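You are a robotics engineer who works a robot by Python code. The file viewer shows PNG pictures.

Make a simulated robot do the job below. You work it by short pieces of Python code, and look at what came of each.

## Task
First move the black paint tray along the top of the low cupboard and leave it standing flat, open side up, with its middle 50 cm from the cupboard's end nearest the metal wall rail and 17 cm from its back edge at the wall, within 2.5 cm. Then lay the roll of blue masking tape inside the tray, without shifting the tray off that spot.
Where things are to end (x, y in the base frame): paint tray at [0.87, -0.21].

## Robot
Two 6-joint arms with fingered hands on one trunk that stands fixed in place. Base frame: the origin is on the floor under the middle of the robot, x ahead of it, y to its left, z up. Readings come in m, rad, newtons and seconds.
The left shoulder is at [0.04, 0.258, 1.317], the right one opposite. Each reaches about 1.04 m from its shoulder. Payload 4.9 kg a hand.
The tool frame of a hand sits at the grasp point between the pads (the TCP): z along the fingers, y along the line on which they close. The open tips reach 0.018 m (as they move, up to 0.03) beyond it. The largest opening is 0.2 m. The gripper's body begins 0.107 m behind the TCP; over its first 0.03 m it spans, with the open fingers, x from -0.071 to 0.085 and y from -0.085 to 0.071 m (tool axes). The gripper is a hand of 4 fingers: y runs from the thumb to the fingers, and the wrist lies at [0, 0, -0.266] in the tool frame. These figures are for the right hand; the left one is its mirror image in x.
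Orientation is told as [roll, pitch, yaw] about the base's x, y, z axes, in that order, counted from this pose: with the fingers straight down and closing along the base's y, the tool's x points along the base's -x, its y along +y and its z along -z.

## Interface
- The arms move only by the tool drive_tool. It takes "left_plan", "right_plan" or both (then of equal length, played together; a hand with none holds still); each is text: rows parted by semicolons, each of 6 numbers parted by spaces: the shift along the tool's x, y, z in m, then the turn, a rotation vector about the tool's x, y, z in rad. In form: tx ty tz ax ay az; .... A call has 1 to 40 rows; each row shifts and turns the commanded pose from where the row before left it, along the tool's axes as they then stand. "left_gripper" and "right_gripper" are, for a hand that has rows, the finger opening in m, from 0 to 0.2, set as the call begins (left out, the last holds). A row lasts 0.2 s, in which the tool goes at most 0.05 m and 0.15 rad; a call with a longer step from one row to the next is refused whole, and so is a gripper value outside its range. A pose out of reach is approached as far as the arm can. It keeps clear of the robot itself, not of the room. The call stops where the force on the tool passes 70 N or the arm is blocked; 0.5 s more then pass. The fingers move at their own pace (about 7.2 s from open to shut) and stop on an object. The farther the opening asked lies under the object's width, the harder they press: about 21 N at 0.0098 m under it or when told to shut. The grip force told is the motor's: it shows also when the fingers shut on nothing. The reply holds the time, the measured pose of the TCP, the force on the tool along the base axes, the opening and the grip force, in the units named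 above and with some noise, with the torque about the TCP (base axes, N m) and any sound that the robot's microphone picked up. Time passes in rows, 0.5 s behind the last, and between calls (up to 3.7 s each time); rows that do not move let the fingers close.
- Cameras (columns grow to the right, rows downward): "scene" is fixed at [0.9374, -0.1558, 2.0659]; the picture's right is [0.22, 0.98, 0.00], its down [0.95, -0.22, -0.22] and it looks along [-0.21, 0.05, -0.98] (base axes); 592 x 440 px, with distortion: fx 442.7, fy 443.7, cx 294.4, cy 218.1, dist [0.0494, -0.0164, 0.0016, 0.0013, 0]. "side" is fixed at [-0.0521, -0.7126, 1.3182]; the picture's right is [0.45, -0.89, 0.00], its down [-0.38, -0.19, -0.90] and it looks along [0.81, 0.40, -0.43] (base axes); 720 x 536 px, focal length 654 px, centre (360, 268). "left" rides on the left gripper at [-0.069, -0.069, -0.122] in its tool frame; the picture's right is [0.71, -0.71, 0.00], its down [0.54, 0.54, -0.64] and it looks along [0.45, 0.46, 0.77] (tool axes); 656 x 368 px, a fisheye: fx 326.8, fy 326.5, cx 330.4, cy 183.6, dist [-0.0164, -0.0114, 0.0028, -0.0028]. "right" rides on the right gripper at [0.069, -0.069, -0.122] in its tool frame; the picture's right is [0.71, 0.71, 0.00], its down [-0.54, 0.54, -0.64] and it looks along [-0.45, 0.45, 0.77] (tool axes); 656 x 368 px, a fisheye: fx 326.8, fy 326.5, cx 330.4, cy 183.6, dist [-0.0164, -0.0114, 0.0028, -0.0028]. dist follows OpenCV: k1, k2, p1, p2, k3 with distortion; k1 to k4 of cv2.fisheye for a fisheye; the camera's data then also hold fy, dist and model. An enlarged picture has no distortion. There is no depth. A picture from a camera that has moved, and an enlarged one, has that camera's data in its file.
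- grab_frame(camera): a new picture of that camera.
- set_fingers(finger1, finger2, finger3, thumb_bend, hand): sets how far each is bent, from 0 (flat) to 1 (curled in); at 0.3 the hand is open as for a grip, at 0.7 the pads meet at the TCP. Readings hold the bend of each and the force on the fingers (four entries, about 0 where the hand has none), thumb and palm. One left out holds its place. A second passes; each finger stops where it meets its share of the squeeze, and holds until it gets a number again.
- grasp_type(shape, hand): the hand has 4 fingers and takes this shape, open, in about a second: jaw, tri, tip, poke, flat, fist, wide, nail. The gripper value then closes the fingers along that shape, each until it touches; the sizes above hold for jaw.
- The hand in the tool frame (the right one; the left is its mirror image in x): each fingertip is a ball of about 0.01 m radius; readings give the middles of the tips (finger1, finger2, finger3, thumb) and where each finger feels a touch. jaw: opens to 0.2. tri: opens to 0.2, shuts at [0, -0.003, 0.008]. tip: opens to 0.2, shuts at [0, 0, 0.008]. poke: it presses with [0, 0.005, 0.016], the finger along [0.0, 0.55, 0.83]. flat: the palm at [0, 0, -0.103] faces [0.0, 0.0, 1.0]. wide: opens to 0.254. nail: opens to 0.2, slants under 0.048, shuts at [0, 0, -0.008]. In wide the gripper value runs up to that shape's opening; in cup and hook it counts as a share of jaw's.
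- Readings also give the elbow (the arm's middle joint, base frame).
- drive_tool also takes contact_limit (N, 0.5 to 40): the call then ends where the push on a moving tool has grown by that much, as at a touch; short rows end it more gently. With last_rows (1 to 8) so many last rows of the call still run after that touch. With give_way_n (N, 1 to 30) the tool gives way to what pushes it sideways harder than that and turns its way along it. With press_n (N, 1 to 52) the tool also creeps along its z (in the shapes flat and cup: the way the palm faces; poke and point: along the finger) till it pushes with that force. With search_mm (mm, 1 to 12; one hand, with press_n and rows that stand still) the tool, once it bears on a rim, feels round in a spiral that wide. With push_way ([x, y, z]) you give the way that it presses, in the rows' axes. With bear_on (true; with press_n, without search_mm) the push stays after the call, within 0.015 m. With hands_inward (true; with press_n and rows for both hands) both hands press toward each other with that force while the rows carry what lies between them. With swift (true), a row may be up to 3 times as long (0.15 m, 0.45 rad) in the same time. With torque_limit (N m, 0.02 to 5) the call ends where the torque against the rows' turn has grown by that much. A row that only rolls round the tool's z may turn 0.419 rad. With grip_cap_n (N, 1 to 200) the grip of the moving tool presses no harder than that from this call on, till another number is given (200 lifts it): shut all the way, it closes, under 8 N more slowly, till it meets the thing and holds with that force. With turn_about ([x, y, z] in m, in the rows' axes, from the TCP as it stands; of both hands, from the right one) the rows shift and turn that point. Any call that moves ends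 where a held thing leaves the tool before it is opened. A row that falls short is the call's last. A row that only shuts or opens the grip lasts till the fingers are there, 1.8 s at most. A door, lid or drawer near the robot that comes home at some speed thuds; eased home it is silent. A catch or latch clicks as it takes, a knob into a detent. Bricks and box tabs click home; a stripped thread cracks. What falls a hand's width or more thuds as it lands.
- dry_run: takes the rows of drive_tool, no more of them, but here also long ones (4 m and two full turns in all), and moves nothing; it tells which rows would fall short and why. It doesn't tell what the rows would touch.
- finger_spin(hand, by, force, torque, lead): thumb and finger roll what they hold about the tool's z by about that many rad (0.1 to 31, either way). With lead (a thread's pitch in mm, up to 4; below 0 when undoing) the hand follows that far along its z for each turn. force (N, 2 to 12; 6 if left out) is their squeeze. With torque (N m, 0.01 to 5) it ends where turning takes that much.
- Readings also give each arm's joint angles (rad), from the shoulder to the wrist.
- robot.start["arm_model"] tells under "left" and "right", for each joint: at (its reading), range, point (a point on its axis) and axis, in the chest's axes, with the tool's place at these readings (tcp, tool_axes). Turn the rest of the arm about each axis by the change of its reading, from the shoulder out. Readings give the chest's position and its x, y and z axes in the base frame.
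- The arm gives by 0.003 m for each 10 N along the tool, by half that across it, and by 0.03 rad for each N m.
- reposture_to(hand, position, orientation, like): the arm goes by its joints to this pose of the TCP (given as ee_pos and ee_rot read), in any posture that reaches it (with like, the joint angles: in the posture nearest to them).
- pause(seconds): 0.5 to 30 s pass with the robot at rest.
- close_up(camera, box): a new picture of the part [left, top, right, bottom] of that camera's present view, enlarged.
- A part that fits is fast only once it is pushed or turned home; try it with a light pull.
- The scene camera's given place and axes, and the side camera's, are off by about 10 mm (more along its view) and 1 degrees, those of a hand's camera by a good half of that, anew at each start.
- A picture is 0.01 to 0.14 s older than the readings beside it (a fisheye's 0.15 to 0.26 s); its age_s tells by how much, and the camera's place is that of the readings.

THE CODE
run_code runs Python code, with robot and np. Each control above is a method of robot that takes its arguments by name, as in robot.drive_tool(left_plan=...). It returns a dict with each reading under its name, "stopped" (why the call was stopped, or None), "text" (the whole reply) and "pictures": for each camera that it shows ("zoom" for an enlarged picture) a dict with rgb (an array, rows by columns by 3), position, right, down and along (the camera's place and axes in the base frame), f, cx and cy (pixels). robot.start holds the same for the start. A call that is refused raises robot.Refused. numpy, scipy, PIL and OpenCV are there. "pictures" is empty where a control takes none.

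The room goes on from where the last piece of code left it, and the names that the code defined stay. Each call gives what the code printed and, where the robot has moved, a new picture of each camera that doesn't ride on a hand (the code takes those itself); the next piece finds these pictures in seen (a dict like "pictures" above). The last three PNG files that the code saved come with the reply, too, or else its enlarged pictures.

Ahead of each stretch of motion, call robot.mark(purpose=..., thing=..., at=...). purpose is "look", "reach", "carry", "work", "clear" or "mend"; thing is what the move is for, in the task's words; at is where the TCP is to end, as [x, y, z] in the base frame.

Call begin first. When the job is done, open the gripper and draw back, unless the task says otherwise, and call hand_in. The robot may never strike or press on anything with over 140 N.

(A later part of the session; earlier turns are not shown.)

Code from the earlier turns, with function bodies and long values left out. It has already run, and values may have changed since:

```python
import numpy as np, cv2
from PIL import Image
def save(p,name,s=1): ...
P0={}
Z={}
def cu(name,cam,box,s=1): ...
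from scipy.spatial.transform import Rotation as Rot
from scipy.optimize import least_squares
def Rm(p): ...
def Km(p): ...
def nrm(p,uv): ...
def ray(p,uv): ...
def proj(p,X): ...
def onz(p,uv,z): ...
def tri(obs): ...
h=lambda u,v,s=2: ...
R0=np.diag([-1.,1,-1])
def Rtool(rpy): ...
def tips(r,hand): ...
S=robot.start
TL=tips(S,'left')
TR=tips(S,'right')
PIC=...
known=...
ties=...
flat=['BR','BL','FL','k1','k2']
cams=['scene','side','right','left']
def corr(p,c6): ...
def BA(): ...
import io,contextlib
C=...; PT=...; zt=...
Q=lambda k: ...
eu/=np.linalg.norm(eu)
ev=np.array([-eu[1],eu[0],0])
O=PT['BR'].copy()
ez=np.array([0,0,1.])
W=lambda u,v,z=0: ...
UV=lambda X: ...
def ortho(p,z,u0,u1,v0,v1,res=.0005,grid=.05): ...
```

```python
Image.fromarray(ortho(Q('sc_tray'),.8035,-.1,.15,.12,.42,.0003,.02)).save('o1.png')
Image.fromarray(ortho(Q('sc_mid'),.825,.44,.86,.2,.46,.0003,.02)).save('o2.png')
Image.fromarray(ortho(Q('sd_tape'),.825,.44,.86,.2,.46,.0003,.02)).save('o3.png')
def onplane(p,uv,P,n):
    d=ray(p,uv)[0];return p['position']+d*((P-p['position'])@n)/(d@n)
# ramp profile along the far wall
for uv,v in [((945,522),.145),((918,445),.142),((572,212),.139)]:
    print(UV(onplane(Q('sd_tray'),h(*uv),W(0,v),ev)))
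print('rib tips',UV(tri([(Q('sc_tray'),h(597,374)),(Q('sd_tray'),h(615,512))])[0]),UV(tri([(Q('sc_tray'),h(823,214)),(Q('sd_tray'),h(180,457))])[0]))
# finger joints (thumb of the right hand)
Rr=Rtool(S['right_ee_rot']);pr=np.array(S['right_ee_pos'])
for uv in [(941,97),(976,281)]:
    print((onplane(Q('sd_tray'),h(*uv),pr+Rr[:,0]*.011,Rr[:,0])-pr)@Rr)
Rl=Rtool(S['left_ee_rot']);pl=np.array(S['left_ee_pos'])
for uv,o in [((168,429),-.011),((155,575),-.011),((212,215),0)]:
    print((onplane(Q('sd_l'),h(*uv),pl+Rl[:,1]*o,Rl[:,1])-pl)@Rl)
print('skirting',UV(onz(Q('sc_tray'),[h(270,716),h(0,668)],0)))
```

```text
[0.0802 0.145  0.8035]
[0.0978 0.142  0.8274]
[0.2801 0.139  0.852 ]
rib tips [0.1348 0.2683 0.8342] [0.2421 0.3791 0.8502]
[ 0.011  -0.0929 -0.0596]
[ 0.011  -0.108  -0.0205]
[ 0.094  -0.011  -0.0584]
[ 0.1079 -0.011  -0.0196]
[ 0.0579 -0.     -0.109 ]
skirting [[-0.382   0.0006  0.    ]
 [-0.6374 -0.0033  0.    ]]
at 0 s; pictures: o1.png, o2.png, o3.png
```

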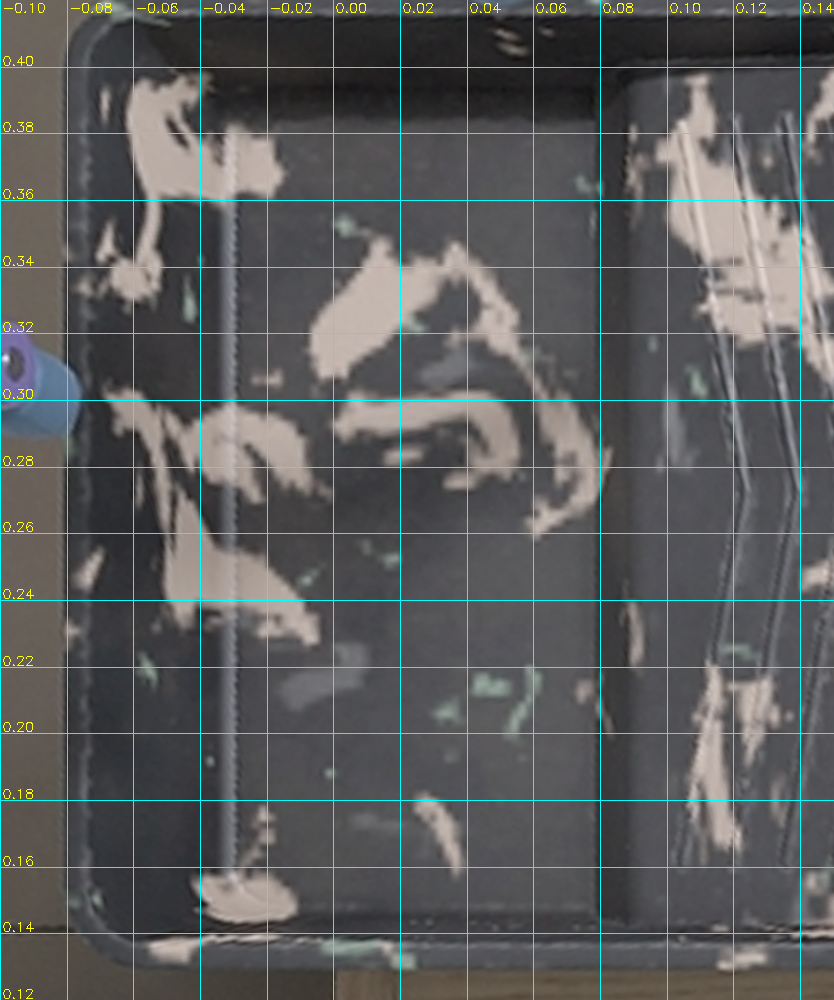

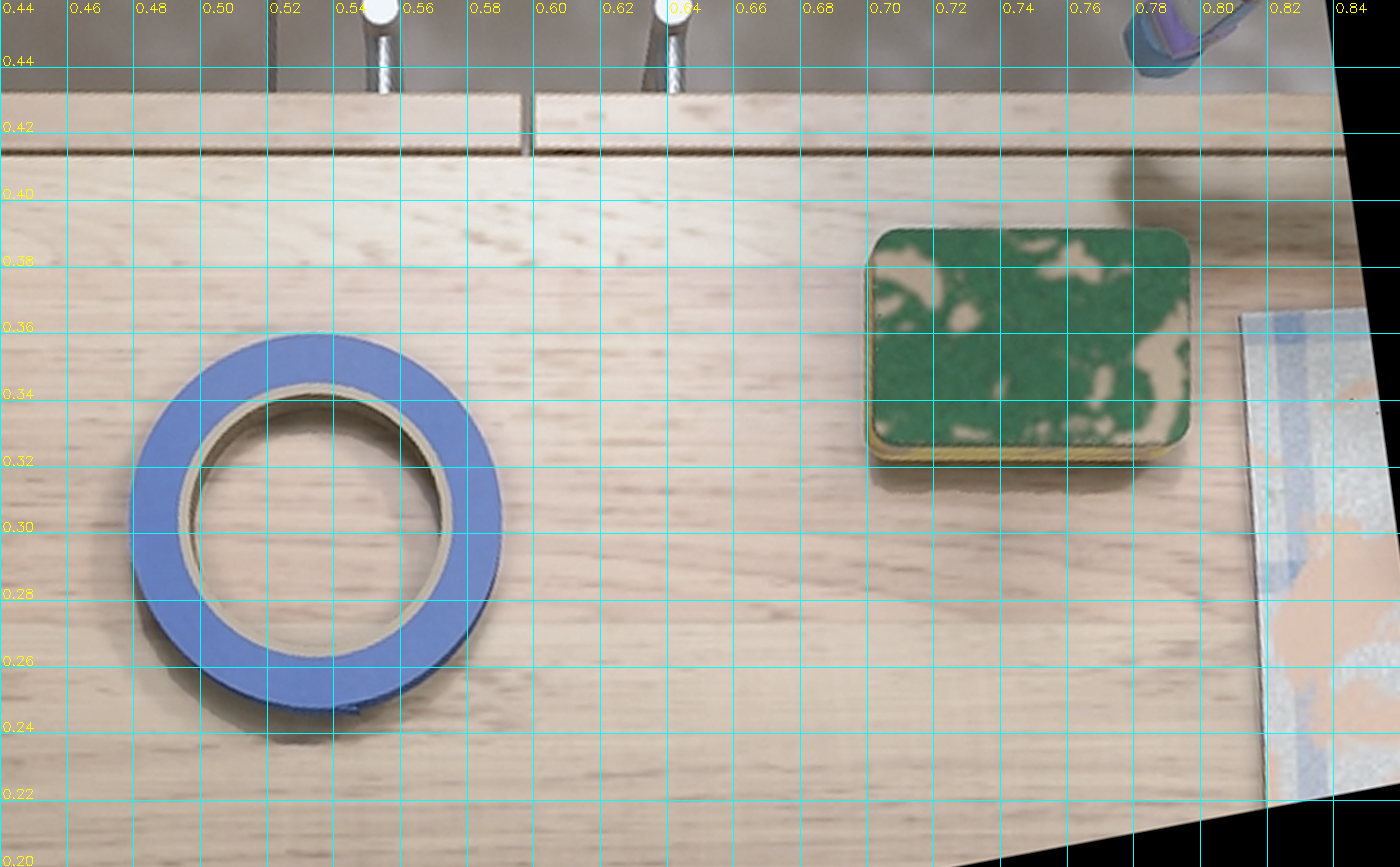

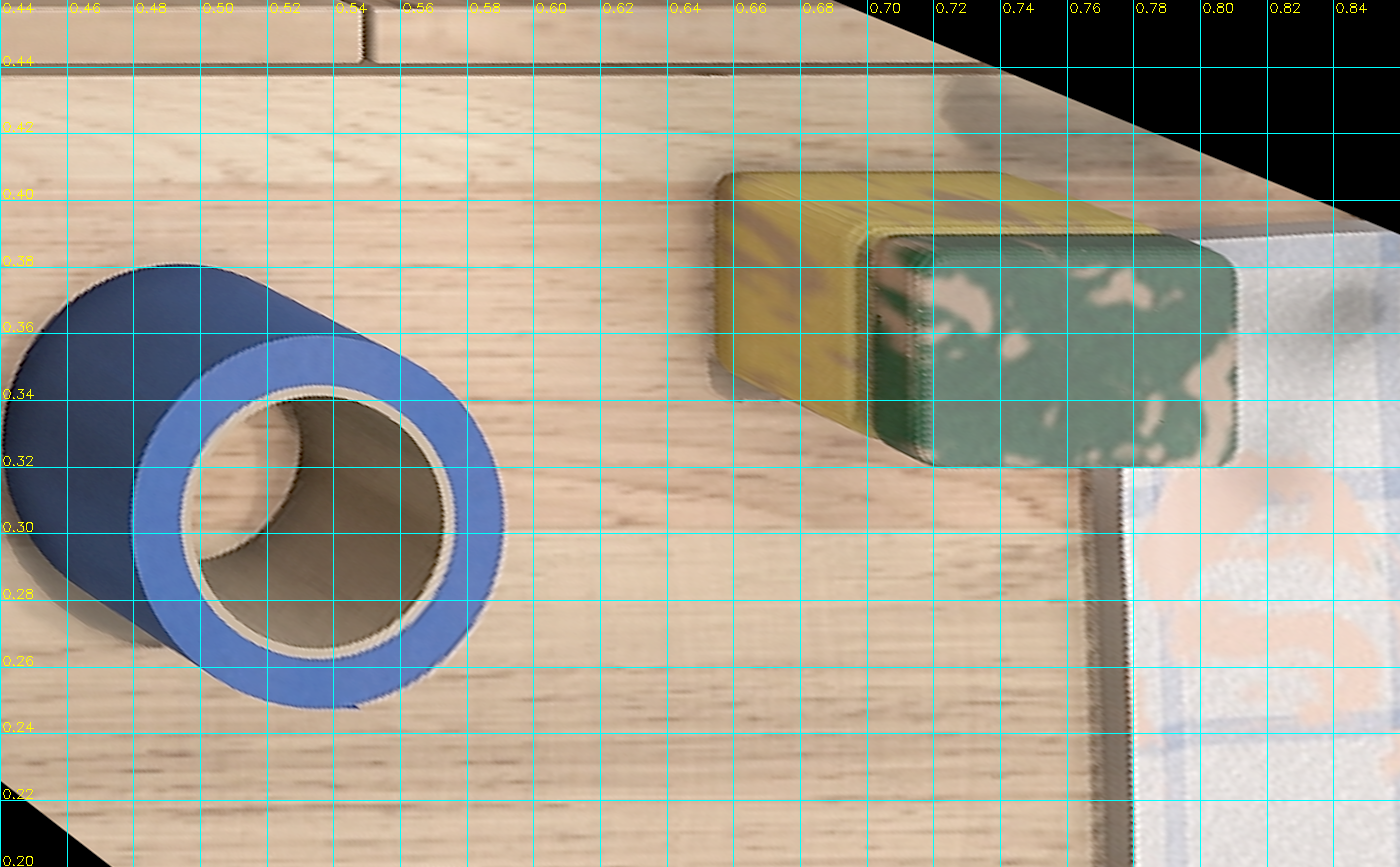

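```python
AM=S['arm_model'];CH=np.array([0,0,1.317])
def fk(hand,q):
    m=AM[hand];R=np.eye(3);t=np.zeros(3);pts=[]
    for i in range(7):
        a=np.array(m['axis'][i]);p=np.array(m['point'][i]);pts.append(R@p+t+CH)
        if np.linalg.norm(a)<.5: continue
        Ri=Rot.from_rotvec(a/np.linalg.norm(a)*(q[i]-m['at'][i])).as_matrix()
        t=t+R@(p-Ri@p);R=R@Ri
    return R@np.array(m['tcp'])+t+CH,R@np.array(m['tool_axes']).T,np.array(pts)
def ik(hand,p,R,q0):
    idx=[0,1,3,4,5,6];rg=np.array(AM[hand]['range'])[idx]
    def f(x):
        q=np.zeros(7);q[idx]=x;pp,RR,_=fk(hand,q)
        return np.r_[pp-p,.3*Rot.from_matrix(RR@R.T).as_rotvec()]
    s=least_squares(f,np.clip(np.array(q0)[idx],rg[:,0]+1e-4,rg[:,1]-1e-4),bounds=(rg[:,0],rg[:,1]))
    q=np.zeros(7);q[idx]=s.x;return q,np.linalg.norm(s.fun)
def ori(yaw,tilt=0,toward=None):
    R=Rtool([0,0,yaw])
    if tilt:
        d=np.array([toward[0],toward[1],0.]);d/=np.linalg.norm(d)
        R=Rot.from_rotvec(np.cross(ez,d)*np.radians(tilt)).as_matrix()@R
    return R
def rows(p,R,poses):
    out=[]
    for pp,RR in poses:
        out.append(' '.join('%.5f'%x for x in np.r_[R.T@(pp-p),Rot.from_matrix(R.T@RR).as_rotvec()]));p,R=pp,RR
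    return '; '.join(out)
from math import comb
def ease(t): return t*t*(3-2*t)
def bez(P,s):
    n=len(P)-1;return sum(comb(n,i)*s**i*(1-s)**(n-i)*np.array(P[i]) for i in range(n+1))
def path(P,Ra,Rb,n,r0=0,r1=1):
    rv=Rot.from_matrix(Rb@Ra.T).as_rotvec();out=[]
    for i in range(1,n+1):
        t=i/n;out.append((bez(P,ease(t)),Rot.from_rotvec(rv*ease(np.clip((t-r0)/(r1-r0),0,1))).as_matrix()@Ra))
    return out
def check(hand,q,poses,every=4):
    for i,(p,R) in enumerate(poses):
        q,e=ik(hand,p,R,q)
        if i%every==every-1 or i==len(poses)-1 or e>1e-3: print(i,UV(p),q,round(e,4),'elbow',UV(fk(hand,q)[2][3]))
    return q
YC=np.arctan2(-eu[0],eu[1])
LS=np.array([.04,.258,1.317]);RS=np.array([.04,-.258,1.317])
for tilt in (20,24,28):
    pt=W(.54,.31,.822);Rt=ori(0,tilt,LS-pt);print('left tilt',tilt,np.linalg.norm(pt-.266*Rt[:,2]-LS))
    ps=path([pl,pt+.1*ez,pt],Rl,Rt,16);check('left',S['left_joint angles'],ps)
    print(robot.dry_run(left_plan=rows(pl,Rl,ps))['text'])
Rg=ori(YC+np.pi/4,8,-eu);g0=W(-.038,.312,.843);g1=g0+.379*eu-.099*ev
ps=path([pr,g0+.12*ez,g0],Rr,Rg,16)+path([g0,g1],Rg,Rg,16)
Rt=ori(YC+np.pi/2);t0=W(.61,.425,.822);t1=W(.404,.24,.826)
ps+=path([g1,g1+.15*ez,t0+.2*ez,t0],Rg,Rt,16)+path([t0,t0+.15*ez,t1+.15*ez,t1],Rt,Rt,16)
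check('right',S['right_joint angles'],ps)
print(robot.dry_run(right_plan=rows(pr,Rr,ps[1::2]))['text'])
```

```text
fingertips at the last pose, as now bent (base frame): [[0.858, -0.117, 0.855], [0.76, -0.013, 0.794], [0.653, -0.125, 0.775], [0.752, -0.229, 0.836]]
left tilt 28 0.7292663936954853
3 [0.7818 0.4282 0.8993] [ 0.8221 -0.163   0.      1.0115  0.6963 -2.2082  2.4496] 0.0 elbow [0.6631 0.8218 1.0904]
7 [0.6249 0.3515 0.8899] [ 0.8089 -0.4014  0.      0.917   0.3695 -1.8475  2.4043] 0.0027 elbow [0.5766 0.807  1.1037]
8 [0.5962 0.3375 0.8821] [ 0.8484 -0.4014  0.      0.8156  0.3643 -1.727   2.368 ] 0.0194 elbow [0.5799 0.7995 1.1145]
9 [0.574  0.3266 0.8724] [ 0.8764 -0.4014  0.      0.7281  0.3521 -1.6081  2.3259] 0.0318 elbow [0.5821 0.7944 1.1224]
10 [0.5583 0.3189 0.8615] [ 0.8889 -0.4014  0.      0.6639  0.3356 -1.4997  2.2826] 0.04 elbow [0.5831 0.7922 1.126 ]
11 [0.5483 0.3141 0.8501] [ 0.8836 -0.4014  0.      0.6301  0.3175 -1.4095  2.2418] 0.0446 elbow [0.5826 0.7931 1.1245]
12 [0.5429 0.3114 0.8394] [ 0.8635 -0.4014  0.      0.6248  0.3001 -1.3411  2.2064] 0.0465 elbow [0.5811 0.7967 1.1188]
13 [0.5406 0.3103 0.8304] [ 0.838  -0.4014  0.      0.6356  0.2854 -1.2933  2.1785] 0.0467 elbow [0.579  0.8014 1.1116]
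14 [0.54   0.31   0.8242] [ 0.8176 -0.4014  0.      0.6483  0.2752 -1.2641  2.1602] 0.0462 elbow [0.5773 0.8053 1.106 ]
15 [0.54  0.31  0.822] [ 0.8098 -0.4014  0.      0.6536  0.2714 -1.254   2.1537] 0.0459 elbow [0.5767 0.8069 1.1039]
left hand would fall short: row 7, 8, 9, 10, 11, 12, 13, 14, 15 (row 7: the arm would meet the robot's body; short by 0.038 m and 0.035 rad; no clear posture reaches the last pose from here)
left fingertips at the last pose, as now bent (base frame): [[0.856, -0.116, 0.861], [0.762, -0.014, 0.791], [0.656, -0.126, 0.77], [0.751, -0.228, 0.84]]
3 [0.0151 0.3605 1.015 ] [-0.4002  1.9833  0.      1.6935 -1.5584  1.3065  1.6386] 0.0 elbow [-0.1495  0.6907  1.442 ]
7 [-0.0194  0.329   0.9523] [-0.6496  2.0524  0.      1.507  -1.2603  1.0733  1.201 ] 0.0 elbow [-0.1225  0.6565  1.4348]
11 [-0.0362  0.3137  0.8795] [-0.9533  2.1608  0.      1.3272 -0.8211  0.8876  0.6781] 0.0 elbow [-0.0806  0.6119  1.4105]
15 [-0.038  0.312  0.843] [-1.0986  2.2148  0.      1.2471 -0.5982  0.8394  0.415 ] 0.0 elbow [-0.0595  0.5925  1.3897]
19 [0.0212 0.2965 0.843 ] [-1.143   2.3484  0.      1.2545 -0.4751  0.8024  0.458 ] 0.0 elbow [-0.0148  0.5712  1.3958]
20 [0.0499 0.289  0.843 ] [-1.1519  2.4066  0.      1.2641 -0.4313  0.7818  0.4885] 0.0028 elbow [0.0054 0.5642 1.3996]
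21 [0.0819 0.2807 0.843 ] [-1.1519  2.4667  0.      1.2824 -0.3928  0.7537  0.5306] 0.0085 elbow [0.0263 0.5589 1.4055]
22 [0.1162 0.2717 0.843 ] [-1.1519  2.5317  0.      1.2971 -0.3497  0.7272  0.5715] 0.0155 elbow [0.0494 0.5544 1.4114]
23 [0.1515 0.2625 0.843 ] [-1.1519  2.5656  0.      1.3067 -0.2746  0.7006  0.5564] 0.0268 elbow [0.0616 0.5527 1.4143]
24 [0.1868 0.2533 0.843 ] [-1.1519  2.5656  0.      1.3155 -0.1667  0.6741  0.4811] 0.0506 elbow [0.0616 0.5527 1.4143]
25 [0.2211 0.2443 0.843 ] [-1.1399  2.5656  0.      1.3409 -0.0741  0.6396  0.4224] 0.0764 elbow [0.0611 0.5538 1.4179]
26 [0.2531 0.236  0.843 ] [-1.1221  2.5656  0.      1.373   0.007   0.604   0.3727] 0.1009 elbow [0.0604 0.5555 1.4232]
27 [0.2818 0.2285 0.843 ] [-1.108   2.5656  0.      1.3989  0.0841  0.5775  0.3199] 0.1233 elbow [0.0598 0.5569 1.4274]
28 [0.306  0.2221 0.843 ] [-1.0971  2.5656  0.      1.419   0.1516  0.559   0.2705] 0.1423 elbow [0.0593 0.558  1.4306]
29 [0.3247 0.2173 0.843 ] [-1.0894  2.5656  0.      1.4335  0.2044  0.5471  0.2299] 0.1572 elbow [0.059  0.5588 1.4328]
30 [0.3367 0.2141 0.843 ] [-1.0846  2.5656  0.      1.4424  0.2385  0.5406  0.2029] 0.1668 elbow [0.0587 0.5593 1.4342]
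31 [0.341 0.213 0.843] [-1.083   2.5656  0.      1.4455  0.2506  0.5385  0.1933] 0.1702 elbow [0.0587 0.5595 1.4347]
32 [0.3411 0.2131 0.848 ] [-1.0738  2.5656  0.      1.449   0.2334  0.5411  0.2007] 0.1694 elbow [0.0582 0.5605 1.4374]
33 [0.3424 0.2141 0.8617] [-1.0475  2.5656  0.      1.4616  0.1889  0.547   0.2185] 0.1678 elbow [0.0569 0.5635 1.445 ]
34 [0.3475 0.2181 0.8814] [-1.0053  2.5656  0.      1.4887  0.1313  0.5514  0.2383] 0.1671 elbow [0.0547 0.5687 1.457 ]
35 [0.3586 0.2269 0.904 ] [-0.9498  2.5656  0.      1.5351  0.0748  0.5483  0.2521] 0.1695 elbow [0.0514 0.5762 1.4724]
36 [0.3777 0.2419 0.9265] [-0.8856  2.5656  0.      1.6021  0.0325  0.5327  0.2535] 0.1763 elbow [0.0472 0.5858 1.4896]
37 [0.4047 0.2632 0.9456] [-0.8199  2.5656  0.      1.6858  0.0154  0.5021  0.2351] 0.1887 elbow [0.0425 0.5968 1.5065]
38 [0.4383 0.2897 0.9587] [-0.7611  2.5656  0.      1.778   0.0337  0.4576  0.1866] 0.2065 elbow [0.0379 0.6074 1.521 ]
39 [0.4755 0.319  0.9637] [-0.7175  2.5656  0.      1.8688  0.0967  0.4036  0.0945] 0.2287 elbow [0.0342 0.6157 1.5312]
40 [0.5127 0.3483 0.9597] [-0.6947  2.5656  0.      1.9491  0.2135  0.347  -0.0557] 0.2534 elbow [0.0323 0.6203 1.5364]
41 [0.5463 0.3748 0.9465] [-0.6951  2.5656  0.      2.0119  0.3895  0.2974 -0.2754] 0.2782 elbow [0.0323 0.6202 1.5363]
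42 [0.5733 0.3961 0.9256] [-0.7167  2.5656  0.      2.0541  0.6167  0.2627 -0.5584] 0.3007 elbow [0.0341 0.6159 1.5314]
43 [0.5924 0.4111 0.8994] [-0.754   2.5656  0.      2.0755  0.8587  0.2478 -0.8663] 0.3193 elbow [0.0373 0.6087 1.5227]
44 [0.6035 0.4199 0.8716] [-0.7985  2.5656  0.      2.0797  1.0629  0.2491 -1.1385] 0.3333 elbow [0.0408 0.6005 1.5119]
45 [0.6086 0.4239 0.8465] [-0.8409  2.5656  0.      2.0732  1.2034  0.2584 -1.3384] 0.3427 elbow [0.044  0.5932 1.5012]
46 [0.6099 0.4249 0.8287] [-0.8717  2.5656  0.      2.0642  1.2811  0.2675 -1.4569] 0.3481 elbow [0.0462 0.5881 1.4933]
47 [0.61  0.425 0.822] [-0.8833  2.5656  0.      2.06    1.3058  0.2713 -1.4965] 0.3498 elbow [0.047  0.5862 1.4902]
48 [0.6099 0.4249 0.827 ] [-0.8744  2.5656  0.      2.0633  1.2884  0.2676 -1.4744] 0.3487 elbow [0.0464 0.5876 1.4926]
49 [0.6089 0.424  0.8405] [-0.8505  2.5656  0.      2.0709  1.234   0.258  -1.4072] 0.345 elbow [0.0447 0.5916 1.4988]
50 [0.6051 0.4206 0.8598] [-0.8172  2.5656  0.      2.0766  1.1316  0.2457 -1.2876] 0.3384 elbow [0.0423 0.5972 1.5072]
51 [0.5965 0.4129 0.8816] [-0.7812  2.5656  0.      2.0744  0.9713  0.2358 -1.1103] 0.3285 elbow [0.0395 0.6037 1.5161]
52 [0.5819 0.3998 0.9027] [-0.7496  2.5656  0.      2.059   0.7586  0.2356 -0.8876] 0.3152 elbow [0.0369 0.6095 1.5237]
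53 [0.5612 0.3812 0.9203] [-0.7288  2.5656  0.      2.0276  0.5304  0.2499 -0.6616] 0.299 elbow [0.0352 0.6135 1.5286]
54 [0.5355 0.3581 0.932 ] [-0.7236  2.5656  0.      1.9804  0.3316  0.2785 -0.479 ] 0.2814 elbow [0.0347 0.6145 1.5298]
55 [0.507  0.3325 0.9365] [-0.736   2.5656  0.      1.9202  0.1882  0.3147 -0.3624] 0.2639 elbow [0.0358 0.6121 1.5269]
56 [0.4785 0.3069 0.9331] [-0.7651  2.5656  0.      1.8527  0.1023  0.3501 -0.3079] 0.2485 elbow [0.0382 0.6066 1.52  ]
57 [0.4528 0.2838 0.9224] [-0.8071  2.5656  0.      1.7851  0.0661  0.3778 -0.3011] 0.2364 elbow [0.0415 0.599  1.5097]
58 [0.4321 0.2652 0.9056] [-0.8567  2.5656  0.      1.7238  0.0703  0.3946 -0.3284] 0.2286 elbow [0.0452 0.5905 1.4972]
59 [0.4175 0.2521 0.8851] [-0.9073  2.5656  0.      1.6747  0.1052  0.3999 -0.3777] 0.2251 elbow [0.0487 0.5825 1.4839]
60 [0.4089 0.2444 0.8636] [-0.9534  2.5656  0.      1.6397  0.1598  0.3971 -0.4393] 0.2251 elbow [0.0516 0.5757 1.4714]
61 [0.4051 0.241  0.8445] [-0.9904  2.5656  0.      1.6179  0.2197  0.3909 -0.5016] 0.2273 elbow [0.0538 0.5706 1.4612]
62 [0.4041 0.2401 0.831 ] [-1.0146  2.5656  0.      1.6068  0.2676  0.3851 -0.5497] 0.2297 elbow [0.0552 0.5675 1.4544]
63 [0.404 0.24  0.826] [-1.0232  2.5656  0.      1.6035  0.2865  0.3827 -0.5685] 0.2308 elbow [0.0557 0.5664 1.4519]
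right hand would fall short: row 11, 12, 13, 14, 15, 16, 17, 18, 19, 20, 21, 22, 23, 24, 25, 26, 27, 28, 29, 30, 31, 32 (row 11: joint 1 at its end (1 is at the shoulder); short by 0.023 m and 0.0 rad; another posture of the arm reaches the last pose)
right fingertips at the last pose, as now bent (base frame): [[0.719, -0.373, 0.818], [0.663, -0.23, 0.818], [0.806, -0.173, 0.818], [0.863, -0.317, 0.818]]
at 0 s; pictures: scene, side
```

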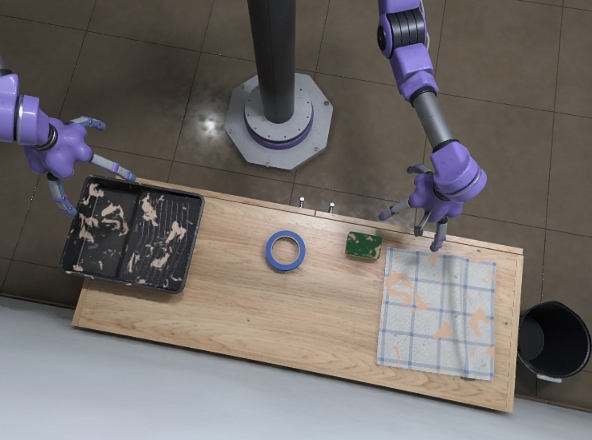

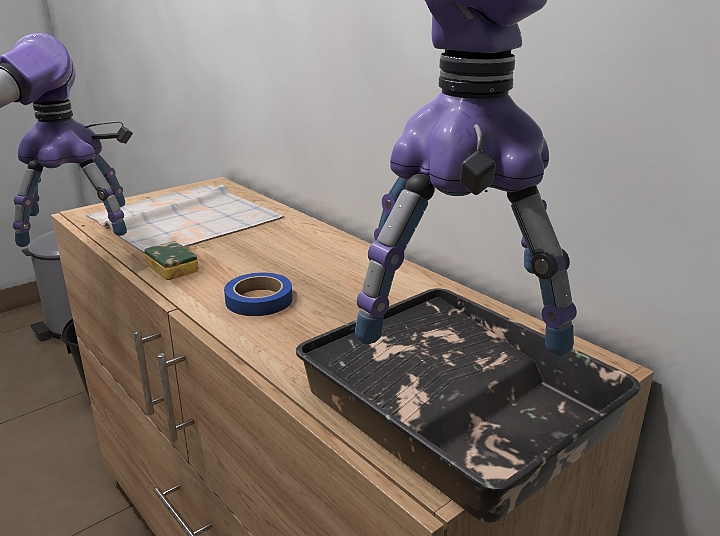

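```python
rng=np.random.default_rng(0)
def allik(hand,p,R,n=60):
    rg=np.array(AM[hand]['range']);sol=[]
    for _ in range(n):
        q,e=ik(hand,p,R,rng.uniform(rg[:,0],rg[:,1]))
        if e<1e-4 and not any(np.abs(q-s).max()<.02 for s in sol): sol.append(q)
    return sorted(sol,key=lambda q:(round(q[1],1),q[5]))
print('start');[print(q) for q in allik('right',pr,Rr)]
for n,p,R in [('g0',g0,Rg),('g1',g1,Rg),('tape0',W(.535,.351,.822),Rt),('tape1',W(.55,.425,.822),Rt),('well',t1,Rt)]:
    print(n,p);[print(q) for q in allik('right',p,R)]
for u,v in [(.55,.32),(.58,.33)]:
  for tilt in (25,30,35,40):
    for a in (100,120):
        pt=W(u,v,.822);RL=ori(.3,tilt,[np.cos(np.radians(a)),np.sin(np.radians(a))])
        q,e=ik('left',pt,RL,S['left_joint angles'])
        print(u,v,tilt,a,q,round(e,3),robot.dry_run(left_plan=rows(pl,Rl,path([pl,pt+.1*ez,pt],Rl,RL,8,0,.7)))['text'][:150].split('\n')[0] if e<.002 else '')
```

```text
start
[ 0.27    1.1555  0.      1.7799  2.1907 -2.4837  0.049 ]
[-0.3199  1.9867  0.      1.7799  2.3095 -1.3889 -0.5252]
[-0.32    1.9866  0.      1.7797 -1.6217  1.3889  1.8268]
g0 [ 0.5202 -0.6487  0.843 ]
[ 0.2479  0.927   0.      1.2473  1.6612 -1.9481 -1.564 ]
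[ 0.248   0.927   0.      1.247  -2.7496  1.9479  0.3082]
[-1.0986  2.2148  0.      1.2471 -0.5982  0.8394  0.415 ]
g1 [ 0.7621 -0.3405  0.843 ]
[ 0.9174  0.1671  0.      0.6958  0.8581 -1.9247 -1.4478]
[0.9174 0.1672 0.     0.6956 2.7544 1.9245 0.4483]
tape0 [ 0.7128 -0.1076  0.822 ]
[ 0.7811 -0.2322  0.      0.8725  0.5234 -2.0491 -1.8941]
[ 0.7811 -0.232   0.      0.8724  2.2883  2.0489 -0.1294]
tape1 [ 0.6509 -0.0643  0.822 ]
[ 0.5813 -0.3522  0.      1.1616  0.4789 -2.2009 -1.8142]
[ 0.5813 -0.3521  0.      1.1616  2.0662  2.2007 -0.227 ]
well [ 0.7624 -0.272   0.826 ]
[ 0.9645  0.0193  0.      0.5891  0.6147 -1.8869 -2.1438]
[ 0.9645  0.0194  0.      0.589   2.5487  1.8867 -0.21  ]
0.55 0.32 25 100 [ 1.1234 -0.3346  0.      0.17    0.6445 -1.3266  2.4389] 0.002 left hand would fall short: row 8 (row 8: the arm is stretched; short by 0.005 m and 0.0 rad; no clear posture reaches the last pose from here)
0.55 0.32 25 120 [ 0.8184 -0.3903  0.      0.6859  0.4674 -1.459   2.5325] 0.0 left hand would fall short: row 4, 5, 6, 7, 8 (row 4: the arm would meet the robot's body; short by 0.014 m and 0.017 rad; no clear posture reaches th
0.55 0.32 30 100 [ 1.0005 -0.3139  0.      0.3707  0.7316 -1.4051  2.4266] 0.0 every row is in reach
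0.55 0.32 30 120 [ 0.7431 -0.3774  0.      0.791   0.5233 -1.4321  2.4716] 0.0 left hand would fall short: row 4, 5, 6, 7, 8 (row 4: the arm would meet the robot's body; short by 0.011 m and 0.017 rad; no clear posture reaches th
0.55 0.32 35 100 [ 0.9364 -0.2919  0.      0.4602  0.8235 -1.418   2.3814] 0.0 every row is in reach
0.55 0.32 35 120 [ 0.6824 -0.3621  0.      0.8666  0.5866 -1.3911  2.4047] 0.0 left hand would fall short: row 4, 5, 6, 7, 8 (row 4: the arm would meet the robot's body; short by 0.005 m and 0.017 rad; no clear posture reaches th
0.55 0.32 40 100 [ 0.8968 -0.2689  0.      0.5011  0.9203 -1.4084  2.3213] 0.0 every row is in reach
0.55 0.32 40 120 [ 0.632  -0.3447  0.      0.9203  0.6581 -1.3415  2.3317] 0.0 left hand would fall short: row 5, 6, 7, 8 (row 5: the arm would meet the robot's body; short by 0.054 m and 0.122 rad; no clear posture reaches the l
0.58 0.33 25 100 [ 1.0017 -0.2998  0.      0.4011  0.6807 -1.4851  2.4829] 0.0 every row is in reach
0.58 0.33 25 120 [ 0.783  -0.3519  0.      0.7633  0.5172 -1.5183  2.5189] 0.0 left hand would fall short: row 5, 6, 7, 8 (row 5: the arm would meet the robot's body; short by 0.035 m and 0.07 rad; no clear posture reaches the la
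0.58 0.33 30 100 [ 0.9363 -0.277   0.      0.4976  0.7722 -1.5003  2.4433] 0.0 every row is in reach
0.58 0.33 30 120 [ 0.7175 -0.3363  0.      0.8524  0.5774 -1.4847  2.4601] 0.0 left hand would fall short: row 5, 6, 7, 8 (row 5: the arm would meet the robot's body; short by 0.028 m and 0.052 rad; no clear posture reaches the l
0.58 0.33 35 100 [ 0.8933 -0.253   0.      0.5488  0.8662 -1.493   2.3918] 0.0 every row is in reach
0.58 0.33 35 120 [ 0.6629 -0.3186  0.      0.9178  0.644  -1.4399  2.3959] 0.0 left hand would fall short: row 5, 6, 7, 8 (row 5: the arm would meet the robot's body; short by 0.022 m and 0.052 rad; no clear posture reaches the l
0.58 0.33 40 100 [ 0.8635 -0.2288  0.      0.5718  0.9637 -1.4749  2.3311] 0.0 every row is in reach
0.58 0.33 40 120 [ 0.6167 -0.2993  0.      0.9642  0.7176 -1.3878  2.3258] 0.0 left hand would fall short: row 5, 6, 7, 8 (row 5: the arm would meet the robot's body; short by 0.014 m and 0.035 rad; no clear posture reaches the l
at 0 s; pictures: scene, side
```

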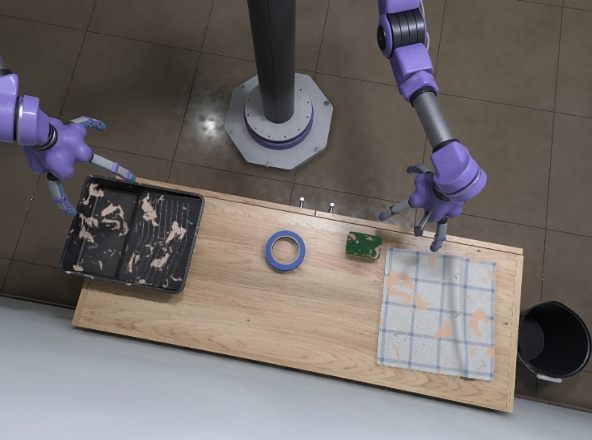

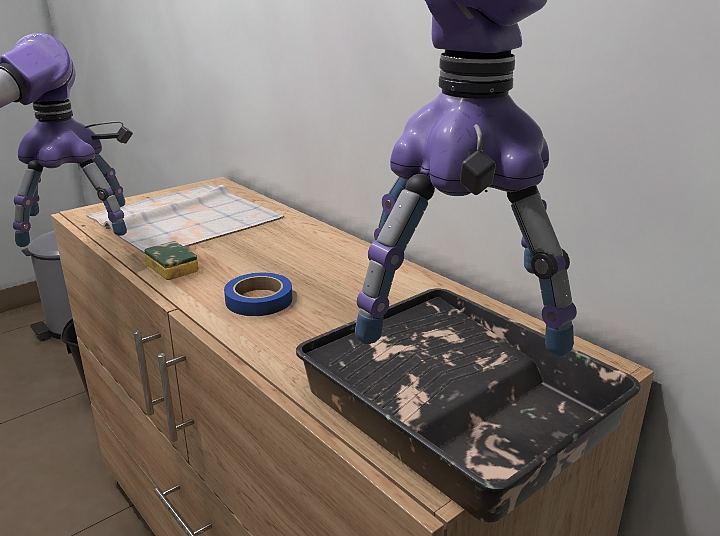

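```python
print('rail',UV(onplane(Q('right0'),h(15,565),W(0,-.01),ev)))
q0=np.array(S['right_joint angles'])
for yaw in (YC-np.pi/4,YC+np.pi/4):
  for tgt in [(.48,.35,1.02),(.40,.40,1.04),(.25,.42,1.08)]:
    p=W(*tgt);R=ori(yaw);q,e=ik('right',p,R,[.8,-.1,0,1,.7,-2.2,0])
    dev=[];vm=[];zm=[];ang=0;Rp=Rr
    for s in np.linspace(0,1,41):
        pp,RR,_=fk('right',q0+(q-q0)*s);d=(p-pr)/np.linalg.norm(p-pr);w=pp-pr;dev.append(np.linalg.norm(w-d*np.clip(w@d,0,np.linalg.norm(p-pr))))
        T=UV(pp+np.array(S['right_fingertips'])@RR.T);vm.append(T[:,1].min());zm.append(T[:,2].min());ang+=Rot.from_matrix(RR@Rp.T).magnitude();Rp=RR
    print(round(yaw,2),tgt,q,round(e,4),'dev',round(max(dev),3),'vmin',round(min(vm),3),'zmin',round(min(zm),3),'turn',round(ang,2))
Ra=ori(YC-np.pi/4);Rg=ori(YC-np.pi/4,8,-eu);Rt=ori(YC-np.pi/2,8,-7*eu+4*ev)
a0=W(.5346,.3038,.822);a1=W(.52,.378,.822);pre=W(.48,.35,1.02)
g0=W(-.038,.305,.843);g1=g0+.379*eu-.099*ev;t0=W(.52,.425,.823);t1=W(.404,.215,.827)
q,e=ik('right',pre,Ra,[.8,-.1,0,1,.7,-2.2,0])
ps=path([pre,a0+.1*ez,a0],Ra,Ra,8)+path([a0,a1],Ra,Ra,4)+path([a1,a1+.2*ez,g0+.2*ez,g0],Ra,Rg,16)+path([g0,g1],Rg,Rg,16)+path([g1,g1+.15*ez,t0+.2*ez,t0],Rg,Rt,16)+path([t0,t0+.15*ez,t1+.15*ez,t1],Rt,Rt,16)
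check('right',q,ps);
```

```text
rail [-0.1646 -0.01    1.0653]
-1.2 (0.48, 0.35, 1.02) [ 0.8616 -0.1941  0.      1.2271  1.1441 -2.8623  0.993 ] 0.0222 dev 0.364 vmin 0.026 zmin 0.868 turn 5.09
-1.2 (0.4, 0.4, 1.04) [ 0.5663 -0.226   0.      1.6972  0.9762 -2.8623  0.844 ] 0.0824 dev 0.308 vmin 0.095 zmin 0.882 turn 4.69
-1.2 (0.25, 0.42, 1.08) [ 0.3771  0.7708  0.      2.07    2.3572 -2.8623  1.4016] 0.0768 dev 0.317 vmin 0.121 zmin 1.0 turn 4.46
0.38 (0.48, 0.35, 1.02) [ 0.8616 -0.1941  0.      1.2271  1.1441 -2.8623 -0.5778] 0.0222 dev 0.364 vmin 0.023 zmin 0.871 turn 5.44
0.38 (0.4, 0.4, 1.04) [ 0.5663 -0.226   0.      1.6972  0.9762 -2.8623 -0.7268] 0.0824 dev 0.308 vmin 0.092 zmin 0.88 turn 5.09
0.38 (0.25, 0.42, 1.08) [ 0.3771  0.7708  0.      2.07    2.3572 -2.8623 -0.1692] 0.0768 dev 0.317 vmin 0.128 zmin 1.007 turn 4.71
0 [0.4846 0.3461 1.0116] [ 0.8654 -0.1937  0.      1.2096  1.1491 -2.8623  0.9973] 0.0135 elbow [0.3143 0.6616 1.1046]
3 [0.5209 0.3153 0.9215] [ 0.9137 -0.1924  0.      0.9028  0.7208 -2.3014  0.5889] 0.0 elbow [0.3178 0.6522 1.1192]
7 [0.5346 0.3038 0.822 ] [ 0.998  -0.1789  0.      0.5018  0.476  -1.8226  0.3545] 0.0 elbow [0.3198 0.6353 1.1455]
11 [0.52  0.378 0.822] [ 0.6629 -0.2507  0.      1.0656  0.5547 -2.1638  0.5013] 0.0 elbow [0.3127 0.7173 1.0522]
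15 [0.4834 0.3732 0.9025] [ 0.6603 -0.2087  0.      1.2902  0.8553 -2.5354  0.7062] 0.0 elbow [0.2993 0.7098 1.0488]
17 [0.3878 0.3607 0.9568] [ 0.6191 -0.019   0.      1.4973  1.3269 -2.8623  0.9476] 0.0186 elbow [0.2323 0.6879 1.0322]
18 [0.3182 0.3516 0.9744] [ 0.5657  0.1837  0.      1.5948  1.5672 -2.8623  0.9715] 0.0331 elbow [0.1558 0.6752 1.0248]
19 [0.241  0.3415 0.9825] [ 0.5132  0.4263  0.      1.6549  1.8457 -2.8623  1.0167] 0.0257 elbow [0.0652 0.6674 1.0371]
20 [0.1638 0.3314 0.9802] [ 0.4976  0.6044  0.      1.6189  2.0055 -2.8623  0.997 ] 0.0036 elbow [0.0043 0.6628 1.0628]
23 [-0.0014  0.3098  0.9207] [ 0.3187  0.9483  0.      1.3931  1.7897 -2.1805  0.2643] 0.0 elbow [-0.1096  0.6962  1.1206]
27 [-0.038  0.305  0.843] [ 0.283   0.9071  0.      1.2151  1.6406 -1.9638 -0.0047] 0.0 elbow [-0.1026  0.7032  1.1054]
31 [0.0212 0.2895 0.843 ] [ 0.3793  0.7783  0.      1.2218  1.546  -2.0534  0.0862] 0.0 elbow [-0.0601  0.6855  1.0823]
35 [0.1515 0.2555 0.843 ] [ 0.5825  0.4983  0.      1.1326  1.3006 -2.1458  0.1842] 0.0 elbow [0.0481 0.6466 1.0613]
39 [0.2818 0.2215 0.843 ] [ 0.8086  0.2578  0.      0.8649  0.9927 -2.0312  0.1494] 0.0 elbow [0.1546 0.6101 1.0916]
43 [0.341 0.206 0.843] [ 0.9561  0.1675  0.      0.6264  0.8327 -1.8833  0.091 ] 0.0 elbow [0.1991 0.5903 1.1316]
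47 [0.3527 0.2204 0.9041] [ 0.9005  0.1567  0.      0.8817  0.9778 -2.1503  0.4168] 0.0 elbow [0.1987 0.6013 1.1137]
51 [0.4305 0.3155 0.9643] [ 0.7415 -0.022   0.      1.333   1.1837 -2.621   1.1581] 0.0 elbow [0.2464 0.6581 1.064 ]
55 [0.5083 0.4106 0.9003] [ 0.5204 -0.2884  0.      1.486   0.7593 -2.4415  1.2898] 0.0 elbow [0.3084 0.7612 1.0229]
59 [0.52  0.425 0.823] [ 0.4335 -0.3107  0.      1.4049  0.5296 -2.1457  1.2231] 0.0 elbow [0.3048 0.7895 1.0084]
63 [0.5124 0.4112 0.8826] [ 0.5029 -0.2976  0.      1.4624  0.6784 -2.355   1.3504] 0.0 elbow [0.3092 0.7677 1.0202]
67 [0.462  0.32   0.9375] [ 0.7196 -0.0956  0.      1.2943  0.9443 -2.4403  1.4101] 0.0 elbow [0.2689 0.6752 1.0593]
71 [0.4116 0.2288 0.8861] [ 0.8864  0.0513  0.      0.8726  0.7957 -2.0254  1.0635] 0.0 elbow [0.2346 0.6167 1.1068]
75 [0.404 0.215 0.827] [ 0.9313  0.0647  0.      0.6433  0.6764 -1.7693  0.902 ] 0.0 elbow [0.2336 0.6065 1.1211]
at 0 s; pictures: none, as the robot has not moved
```

```python
def sim(q0,q,p):
    dev=[];vm=[];zm=[];ang=0;Rp=Rr;zt_=[]
    for s in np.linspace(0,1,31):
        pp,RR,_=fk('right',q0+(q-q0)*s);d=(p-pr)/np.linalg.norm(p-pr);w=pp-pr;dev.append(np.linalg.norm(w-d*np.clip(w@d,0,np.linalg.norm(p-pr))))
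        T=UV(pp+np.array(S['right_fingertips'])@RR.T);vm.append(T[:,1].min());zm.append(T[:,2].min());ang+=Rot.from_matrix(RR@Rp.T).magnitude();Rp=RR;zt_.append(pp[2])
    return np.array([max(dev),min(vm),min(zm),min(zt_),ang])
for tgt in [(.48,.35,1.02),(.45,.40,1.02),(.35,.38,1.03),(.2,.38,1.04)]:
  for tilt in (15,25,40):
    p=W(*tgt);R=ori(YC-np.pi/4,tilt,RS-p);q,e=ik('right',p,R,[.8,-.1,0,1,.7,-2.2,0])
    print(tgt,tilt,q,round(e,4),sim(q0,q,p))
```

```text
(0.48, 0.35, 1.02) 15 [ 0.675  -0.2215  0.      1.5701  0.9092 -2.6289  0.7351] 0.0 [0.3241 0.0723 0.8976 0.9679 4.5961]
(0.48, 0.35, 1.02) 25 [ 0.5529 -0.2442  0.      1.7314  0.6866 -2.3468  0.4891] 0.0 [0.2938 0.1012 0.9115 0.9886 4.2268]
(0.48, 0.35, 1.02) 40 [ 0.3634 -0.2778  0.      1.9162  0.4592 -1.9295  0.1925] 0.0 [0.2396 0.1383 0.9202 1.0063 3.7602]
(0.45, 0.4, 1.02) 15 [ 0.5414 -0.2632  0.      1.792   1.0516 -2.8623  0.882 ] 0.0031 [0.3001 0.111  0.8927 0.9606 4.6503]
(0.45, 0.4, 1.02) 25 [ 0.4275 -0.2895  0.      1.9345  0.7317 -2.4829  0.5252] 0.0 [0.2739 0.1317 0.9122 0.9886 4.2327]
(0.45, 0.4, 1.02) 40 [ 0.2318 -0.3362  0.      2.1023  0.4585 -1.9998  0.1587] 0.0 [0.2205 0.1732 0.9223 1.0076 3.7586]
(0.35, 0.38, 1.03) 15 [ 0.4759  0.0309  0.      1.9098  1.331  -2.8623  0.9322] 0.0255 [0.3054 0.1199 0.9209 0.9853 4.4831]
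(0.35, 0.38, 1.03) 25 [ 0.4096  0.0272  0.      2.0315  1.153  -2.6776  0.7634] 0.0 [0.2894 0.1379 0.9397 1.0109 4.2174]
(0.35, 0.38, 1.03) 40 [ 0.2147  0.0319  0.      2.1953  0.7476 -2.1188  0.3669] 0.0 [0.2378 0.1765 0.9503 1.0284 3.6326]
(0.2, 0.38, 1.04) 15 [ 0.3725  0.6245  0.      2.0342  1.942  -2.8623  1.1787] 0.006 [0.3183 0.1205 0.9761 1.0287 4.323 ]
(0.2, 0.38, 1.04) 25 [ 0.2586  0.6915  0.      2.1591  1.5467 -2.4462  0.887 ] 0.0 [0.2918 0.1427 0.9844 1.0385 3.7848]
(0.2, 0.38, 1.04) 40 [ 0.0186  0.8901  0.      2.3179  1.1195 -1.8853  0.7353] 0.0 [0.2276 0.1855 0.9772 1.0349 3.0907]
at 0 s; pictures: none, as the robot has not moved
```

```python
robot.mark(purpose='reach',thing='roll of blue masking tape',at=[round(float(x),3) for x in a0])
r=None
for tgt,tilt in [((.48,.35,1.02),25),((.46,.35,1.02),40),((.45,.35,1.03),52)]:
    p=W(*tgt);R=ori(YC-np.pi/4,tilt,RS-p);q,e=ik('right',p,R,[.8,-.1,0,1,.7,-2.2,0])
    rpy=Rot.from_matrix(R@R0).as_euler('xyz');print(tgt,tilt,q,sim(q0,q,p))
    try:
        r=robot.reposture_to(hand='right',position=p.tolist(),orientation=rpy.tolist(),like=q.tolist());print(r['text']);cp,cR=p,R;print(p,rpy);break
    except robot.Refused as ex: print('refused',ex)
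```

```text
(0.48, 0.35, 1.02) 25 [ 0.5529 -0.2442  0.      1.7314  0.6866 -2.3468  0.4891] [0.2938 0.1012 0.9115 0.9886 4.2268]
refused it found no way there; nothing moved
(0.46, 0.35, 1.02) 40 [ 0.3466 -0.2362  0.      1.9506  0.4953 -1.9528  0.2059] [0.2396 0.142  0.924  1.009  3.7472]
refused it found no way there; nothing moved
(0.45, 0.35, 1.03) 52 [ 0.2014 -0.2308  0.      2.0662  0.3979 -1.6304  0.0249] [0.1921 0.1762 0.9324 1.0215 3.4192]
refused it found no way there; nothing moved
at 0 s; pictures: scene, side
```

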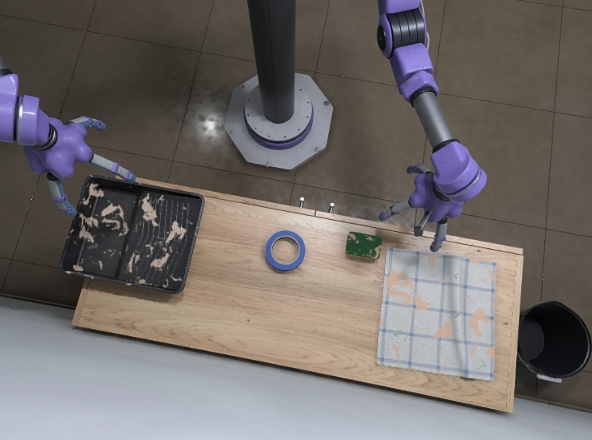

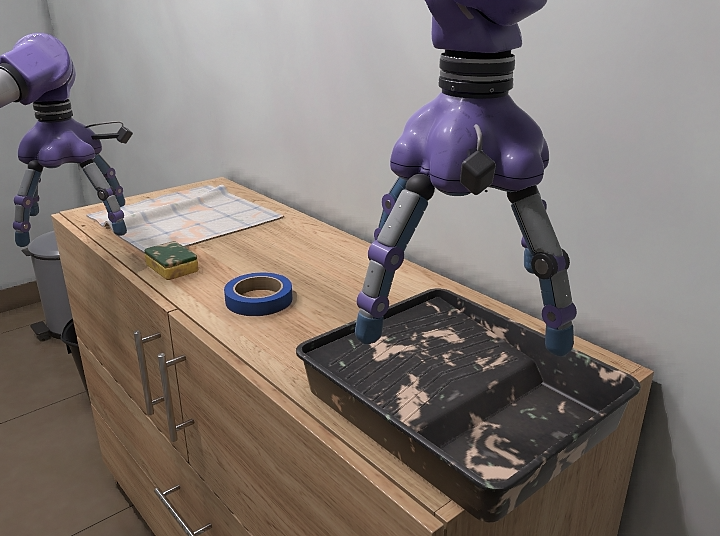

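```python
from scipy.optimize import minimize
AX={hd:[np.array(a)/max(np.linalg.norm(a),1e-9) for a in AM[hd]['axis']] for hd in AM}
def fkv(hand,Qs):
    m=AM[hand];n=len(Qs);R=np.tile(np.eye(3),(n,1,1));t=np.zeros((n,3))
    for i in (0,1,3,4,5,6):
        p=np.array(m['point'][i]);Ri=Rot.from_rotvec(np.outer(Qs[:,i]-m['at'][i],AX[hand][i])).as_matrix()
        t=t+np.einsum('nij,nj->ni',R,p-Ri@p);R=R@Ri
    return R@np.array(m['tcp'])+t+CH,R@np.array(m['tool_axes']).T
ss=np.linspace(0,1,25);FT=np.array(S['right_fingertips'])
pre=W(.52,.315,.92);qpre,e=ik('right',pre,Ra,[.9,-.2,0,.9,.7,-2.3,.6]);print(qpre,e)
def met(qa,qb):
    P,R=fkv('right',qa+np.outer(ss,qb-qa));L=P[0]+np.outer(ss,P[-1]-P[0])
    T=UV((P[:,None,:]+np.einsum('nij,kj->nki',R,FT)).reshape(-1,3))
    ang=Rot.from_matrix(R[1:]@R[:-1].transpose(0,2,1)).magnitude().sum()
    return dict(dev=np.linalg.norm(P-L,axis=1).max(),sink=min(P[0,2],P[-1,2])-P[:,2].min(),vmin=T[:,1].min(),zmin=T[:,2].min(),len=np.linalg.norm(np.diff(P,axis=0),axis=1).sum(),ang=ang),P[-1],R[-1]
idx=[0,1,3,4,5,6]
cands=[]
for dmax in (.17,.12,.07):
    def cost(x):
        q=np.zeros(7);q[idx]=x;m,p,R=met(q0,q)
        c=m['len']+np.linalg.norm(p-pre)+.15*(m['ang']+Rot.from_matrix(R@Ra.T).magnitude())+.03*(np.abs(q-q0).max()+np.abs(q-qpre).max())
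        return c+300*(max(0,m['dev']-dmax)**2+max(0,m['sink']-.02)**2+max(0,.15-m['vmin'])**2+max(0,.94-m['zmin'])**2)
    best=[]
    for x0 in ([0,.8,2.2,.5,-1,.5],[-.3,1,2.3,-1,-.8,1],[.2,0,2,.4,-1.6,0]):
        s=minimize(cost,x0,method='L-BFGS-B',bounds=[(-1,1.5),(-.2,1.15),(.5,2.4),(-2.5,2.5),(-2.6,-.6),(-2.5,2.5)]);best.append((s.fun,s.x))
    f_,x=min(best,key=lambda b:b[0]);q=np.zeros(7);q[idx]=x;m,p,R=met(q0,q);cands.append((q,p,R))
    print(dmax,round(f_,3),q,{k:round(v,3) for k,v in m.items()},UV(p),'z axis uv',R[:,2]@np.array([eu,ev,ez]).T,'rot left',Rot.from_matrix(R@Ra.T).magnitude())
    check('right',q,path([p,pre],R,Ra,12),2)
```

```text
[ 0.9119 -0.1907  0.      0.9025  0.719  -2.2976  0.5853] 6.477672256684315e-12
0.17 1.256 [-0.4601  1.15    0.      2.3338  0.1894 -0.6     0.5677] {'dev': np.float64(0.145), 'sink': np.float64(0.021), 'vmin': np.float64(0.272), 'zmin': np.float64(0.938), 'len': np.float64(0.388), 'ang': np.float64(1.972)} [0.2922 0.4057 1.0254] z axis uv [ 0.5713 -0.7394 -0.3562] rot left 1.287205698858457
1 [0.3091 0.399  1.0176] [-0.2951  0.8113  0.      2.3222  0.6151 -0.8783  0.0923] 0.0 elbow [-0.1366  0.8401  1.0616]
3 [0.3513 0.3822 0.9981] [-0.0082  0.2711  0.      2.2286  0.7652 -1.5417 -0.0581] 0.0 elbow [0.0491 0.8409 0.9572]
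5 [0.4061 0.3604 0.9727] [ 0.2723 -0.0746  0.      1.9762  0.6671 -2.0181  0.0757] 0.0 elbow [0.2068 0.7985 0.9674]
7 [0.4609 0.3385 0.9473] [ 0.5397 -0.1814  0.      1.5828  0.6615 -2.2737  0.344 ] 0.0 elbow [0.277  0.7362 1.019 ]
9 [0.5031 0.3217 0.9278] [ 0.7835 -0.1935  0.      1.1468  0.7162 -2.3407  0.5449] 0.0 elbow [0.3069 0.6784 1.0807]
11 [0.52  0.315 0.92 ] [ 0.9119 -0.1907  0.      0.9025  0.719  -2.2976  0.5853] 0.0 elbow [0.3172 0.6522 1.1186]
0.12 1.37 [ 0.0427 -0.0889  0.      1.871  -0.38   -0.6    -0.2231] {'dev': np.float64(0.089), 'sink': np.float64(0.013), 'vmin': np.float64(0.189), 'zmin': np.float64(0.937), 'len': np.float64(0.445), 'ang': np.float64(2.707)} [0.3694 0.2602 1.0148] z axis uv [ 0.166  -0.9774 -0.1308] rot left 1.4483700769801733
1 [0.3805 0.2643 1.0078] [ 0.0739 -0.1368  0.      1.8856 -0.281  -0.761  -0.271 ] 0.0 elbow [0.1994 0.8734 0.9508]
3 [0.4084 0.2744 0.9902] [ 0.1875 -0.2298  0.      1.8632 -0.1412 -1.1653 -0.2363] 0.0 elbow [0.2466 0.8504 0.9661]
5 [0.4447 0.2876 0.9674] [ 0.3876 -0.268   0.      1.7098  0.0493 -1.6644 -0.0208] 0.0 elbow [0.2858 0.7949 0.9963]
7 [0.481  0.3008 0.9446] [ 0.6168 -0.2399  0.      1.4203  0.3607 -2.0813  0.296 ] 0.0 elbow [0.3044 0.7267 1.0403]
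9 [0.5088 0.3109 0.927 ] [ 0.8157 -0.2047  0.      1.0847  0.6326 -2.2777  0.5279] 0.0 elbow [0.3134 0.6737 1.0905]
11 [0.52  0.315 0.92 ] [ 0.9119 -0.1907  0.      0.9025  0.719  -2.2976  0.5853] 0.0 elbow [0.3172 0.6522 1.1186]
0.07 1.356 [ 0.158  -0.1875  0.      1.6846 -0.9121 -0.6     0.1716] {'dev': np.float64(0.069), 'sink': np.float64(0.016), 'vmin': np.float64(0.156), 'zmin': np.float64(0.936), 'len': np.float64(0.43), 'ang': np.float64(2.607)} [0.382  0.2278 1.0152] z axis uv [-0.0021 -0.9972 -0.0747] rot left 1.496200857384719
1 [0.3923 0.2342 1.0082] [ 0.1752 -0.2254  0.      1.7136 -0.7186 -0.726   0.0203] 0.0 elbow [0.2435 0.8536 0.9646]
3 [0.4178 0.2504 0.9906] [ 0.2595 -0.2925  0.      1.7261 -0.4207 -1.1013 -0.092 ] 0.0 elbow [0.2767 0.8379 0.9801]
5 [0.451  0.2714 0.9676] [ 0.4338 -0.3023  0.      1.616  -0.1067 -1.6126  0.0399] 0.0 elbow [0.3023 0.7878 1.0076]
7 [0.4842 0.2924 0.9447] [ 0.6439 -0.2536  0.      1.3676  0.2894 -2.0521  0.3166] 0.0 elbow [0.3116 0.7225 1.0478]
9 [0.5098 0.3085 0.9271] [ 0.8256 -0.2077  0.      1.0663  0.6128 -2.2666  0.5312] 0.0 elbow [0.3153 0.6723 1.0935]
11 [0.52  0.315 0.92 ] [ 0.9119 -0.1907  0.      0.9025  0.719  -2.2976  0.5853] 0.0 elbow [0.3172 0.6522 1.1186]
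at 0 s; pictures: none, as the robot has not moved
```

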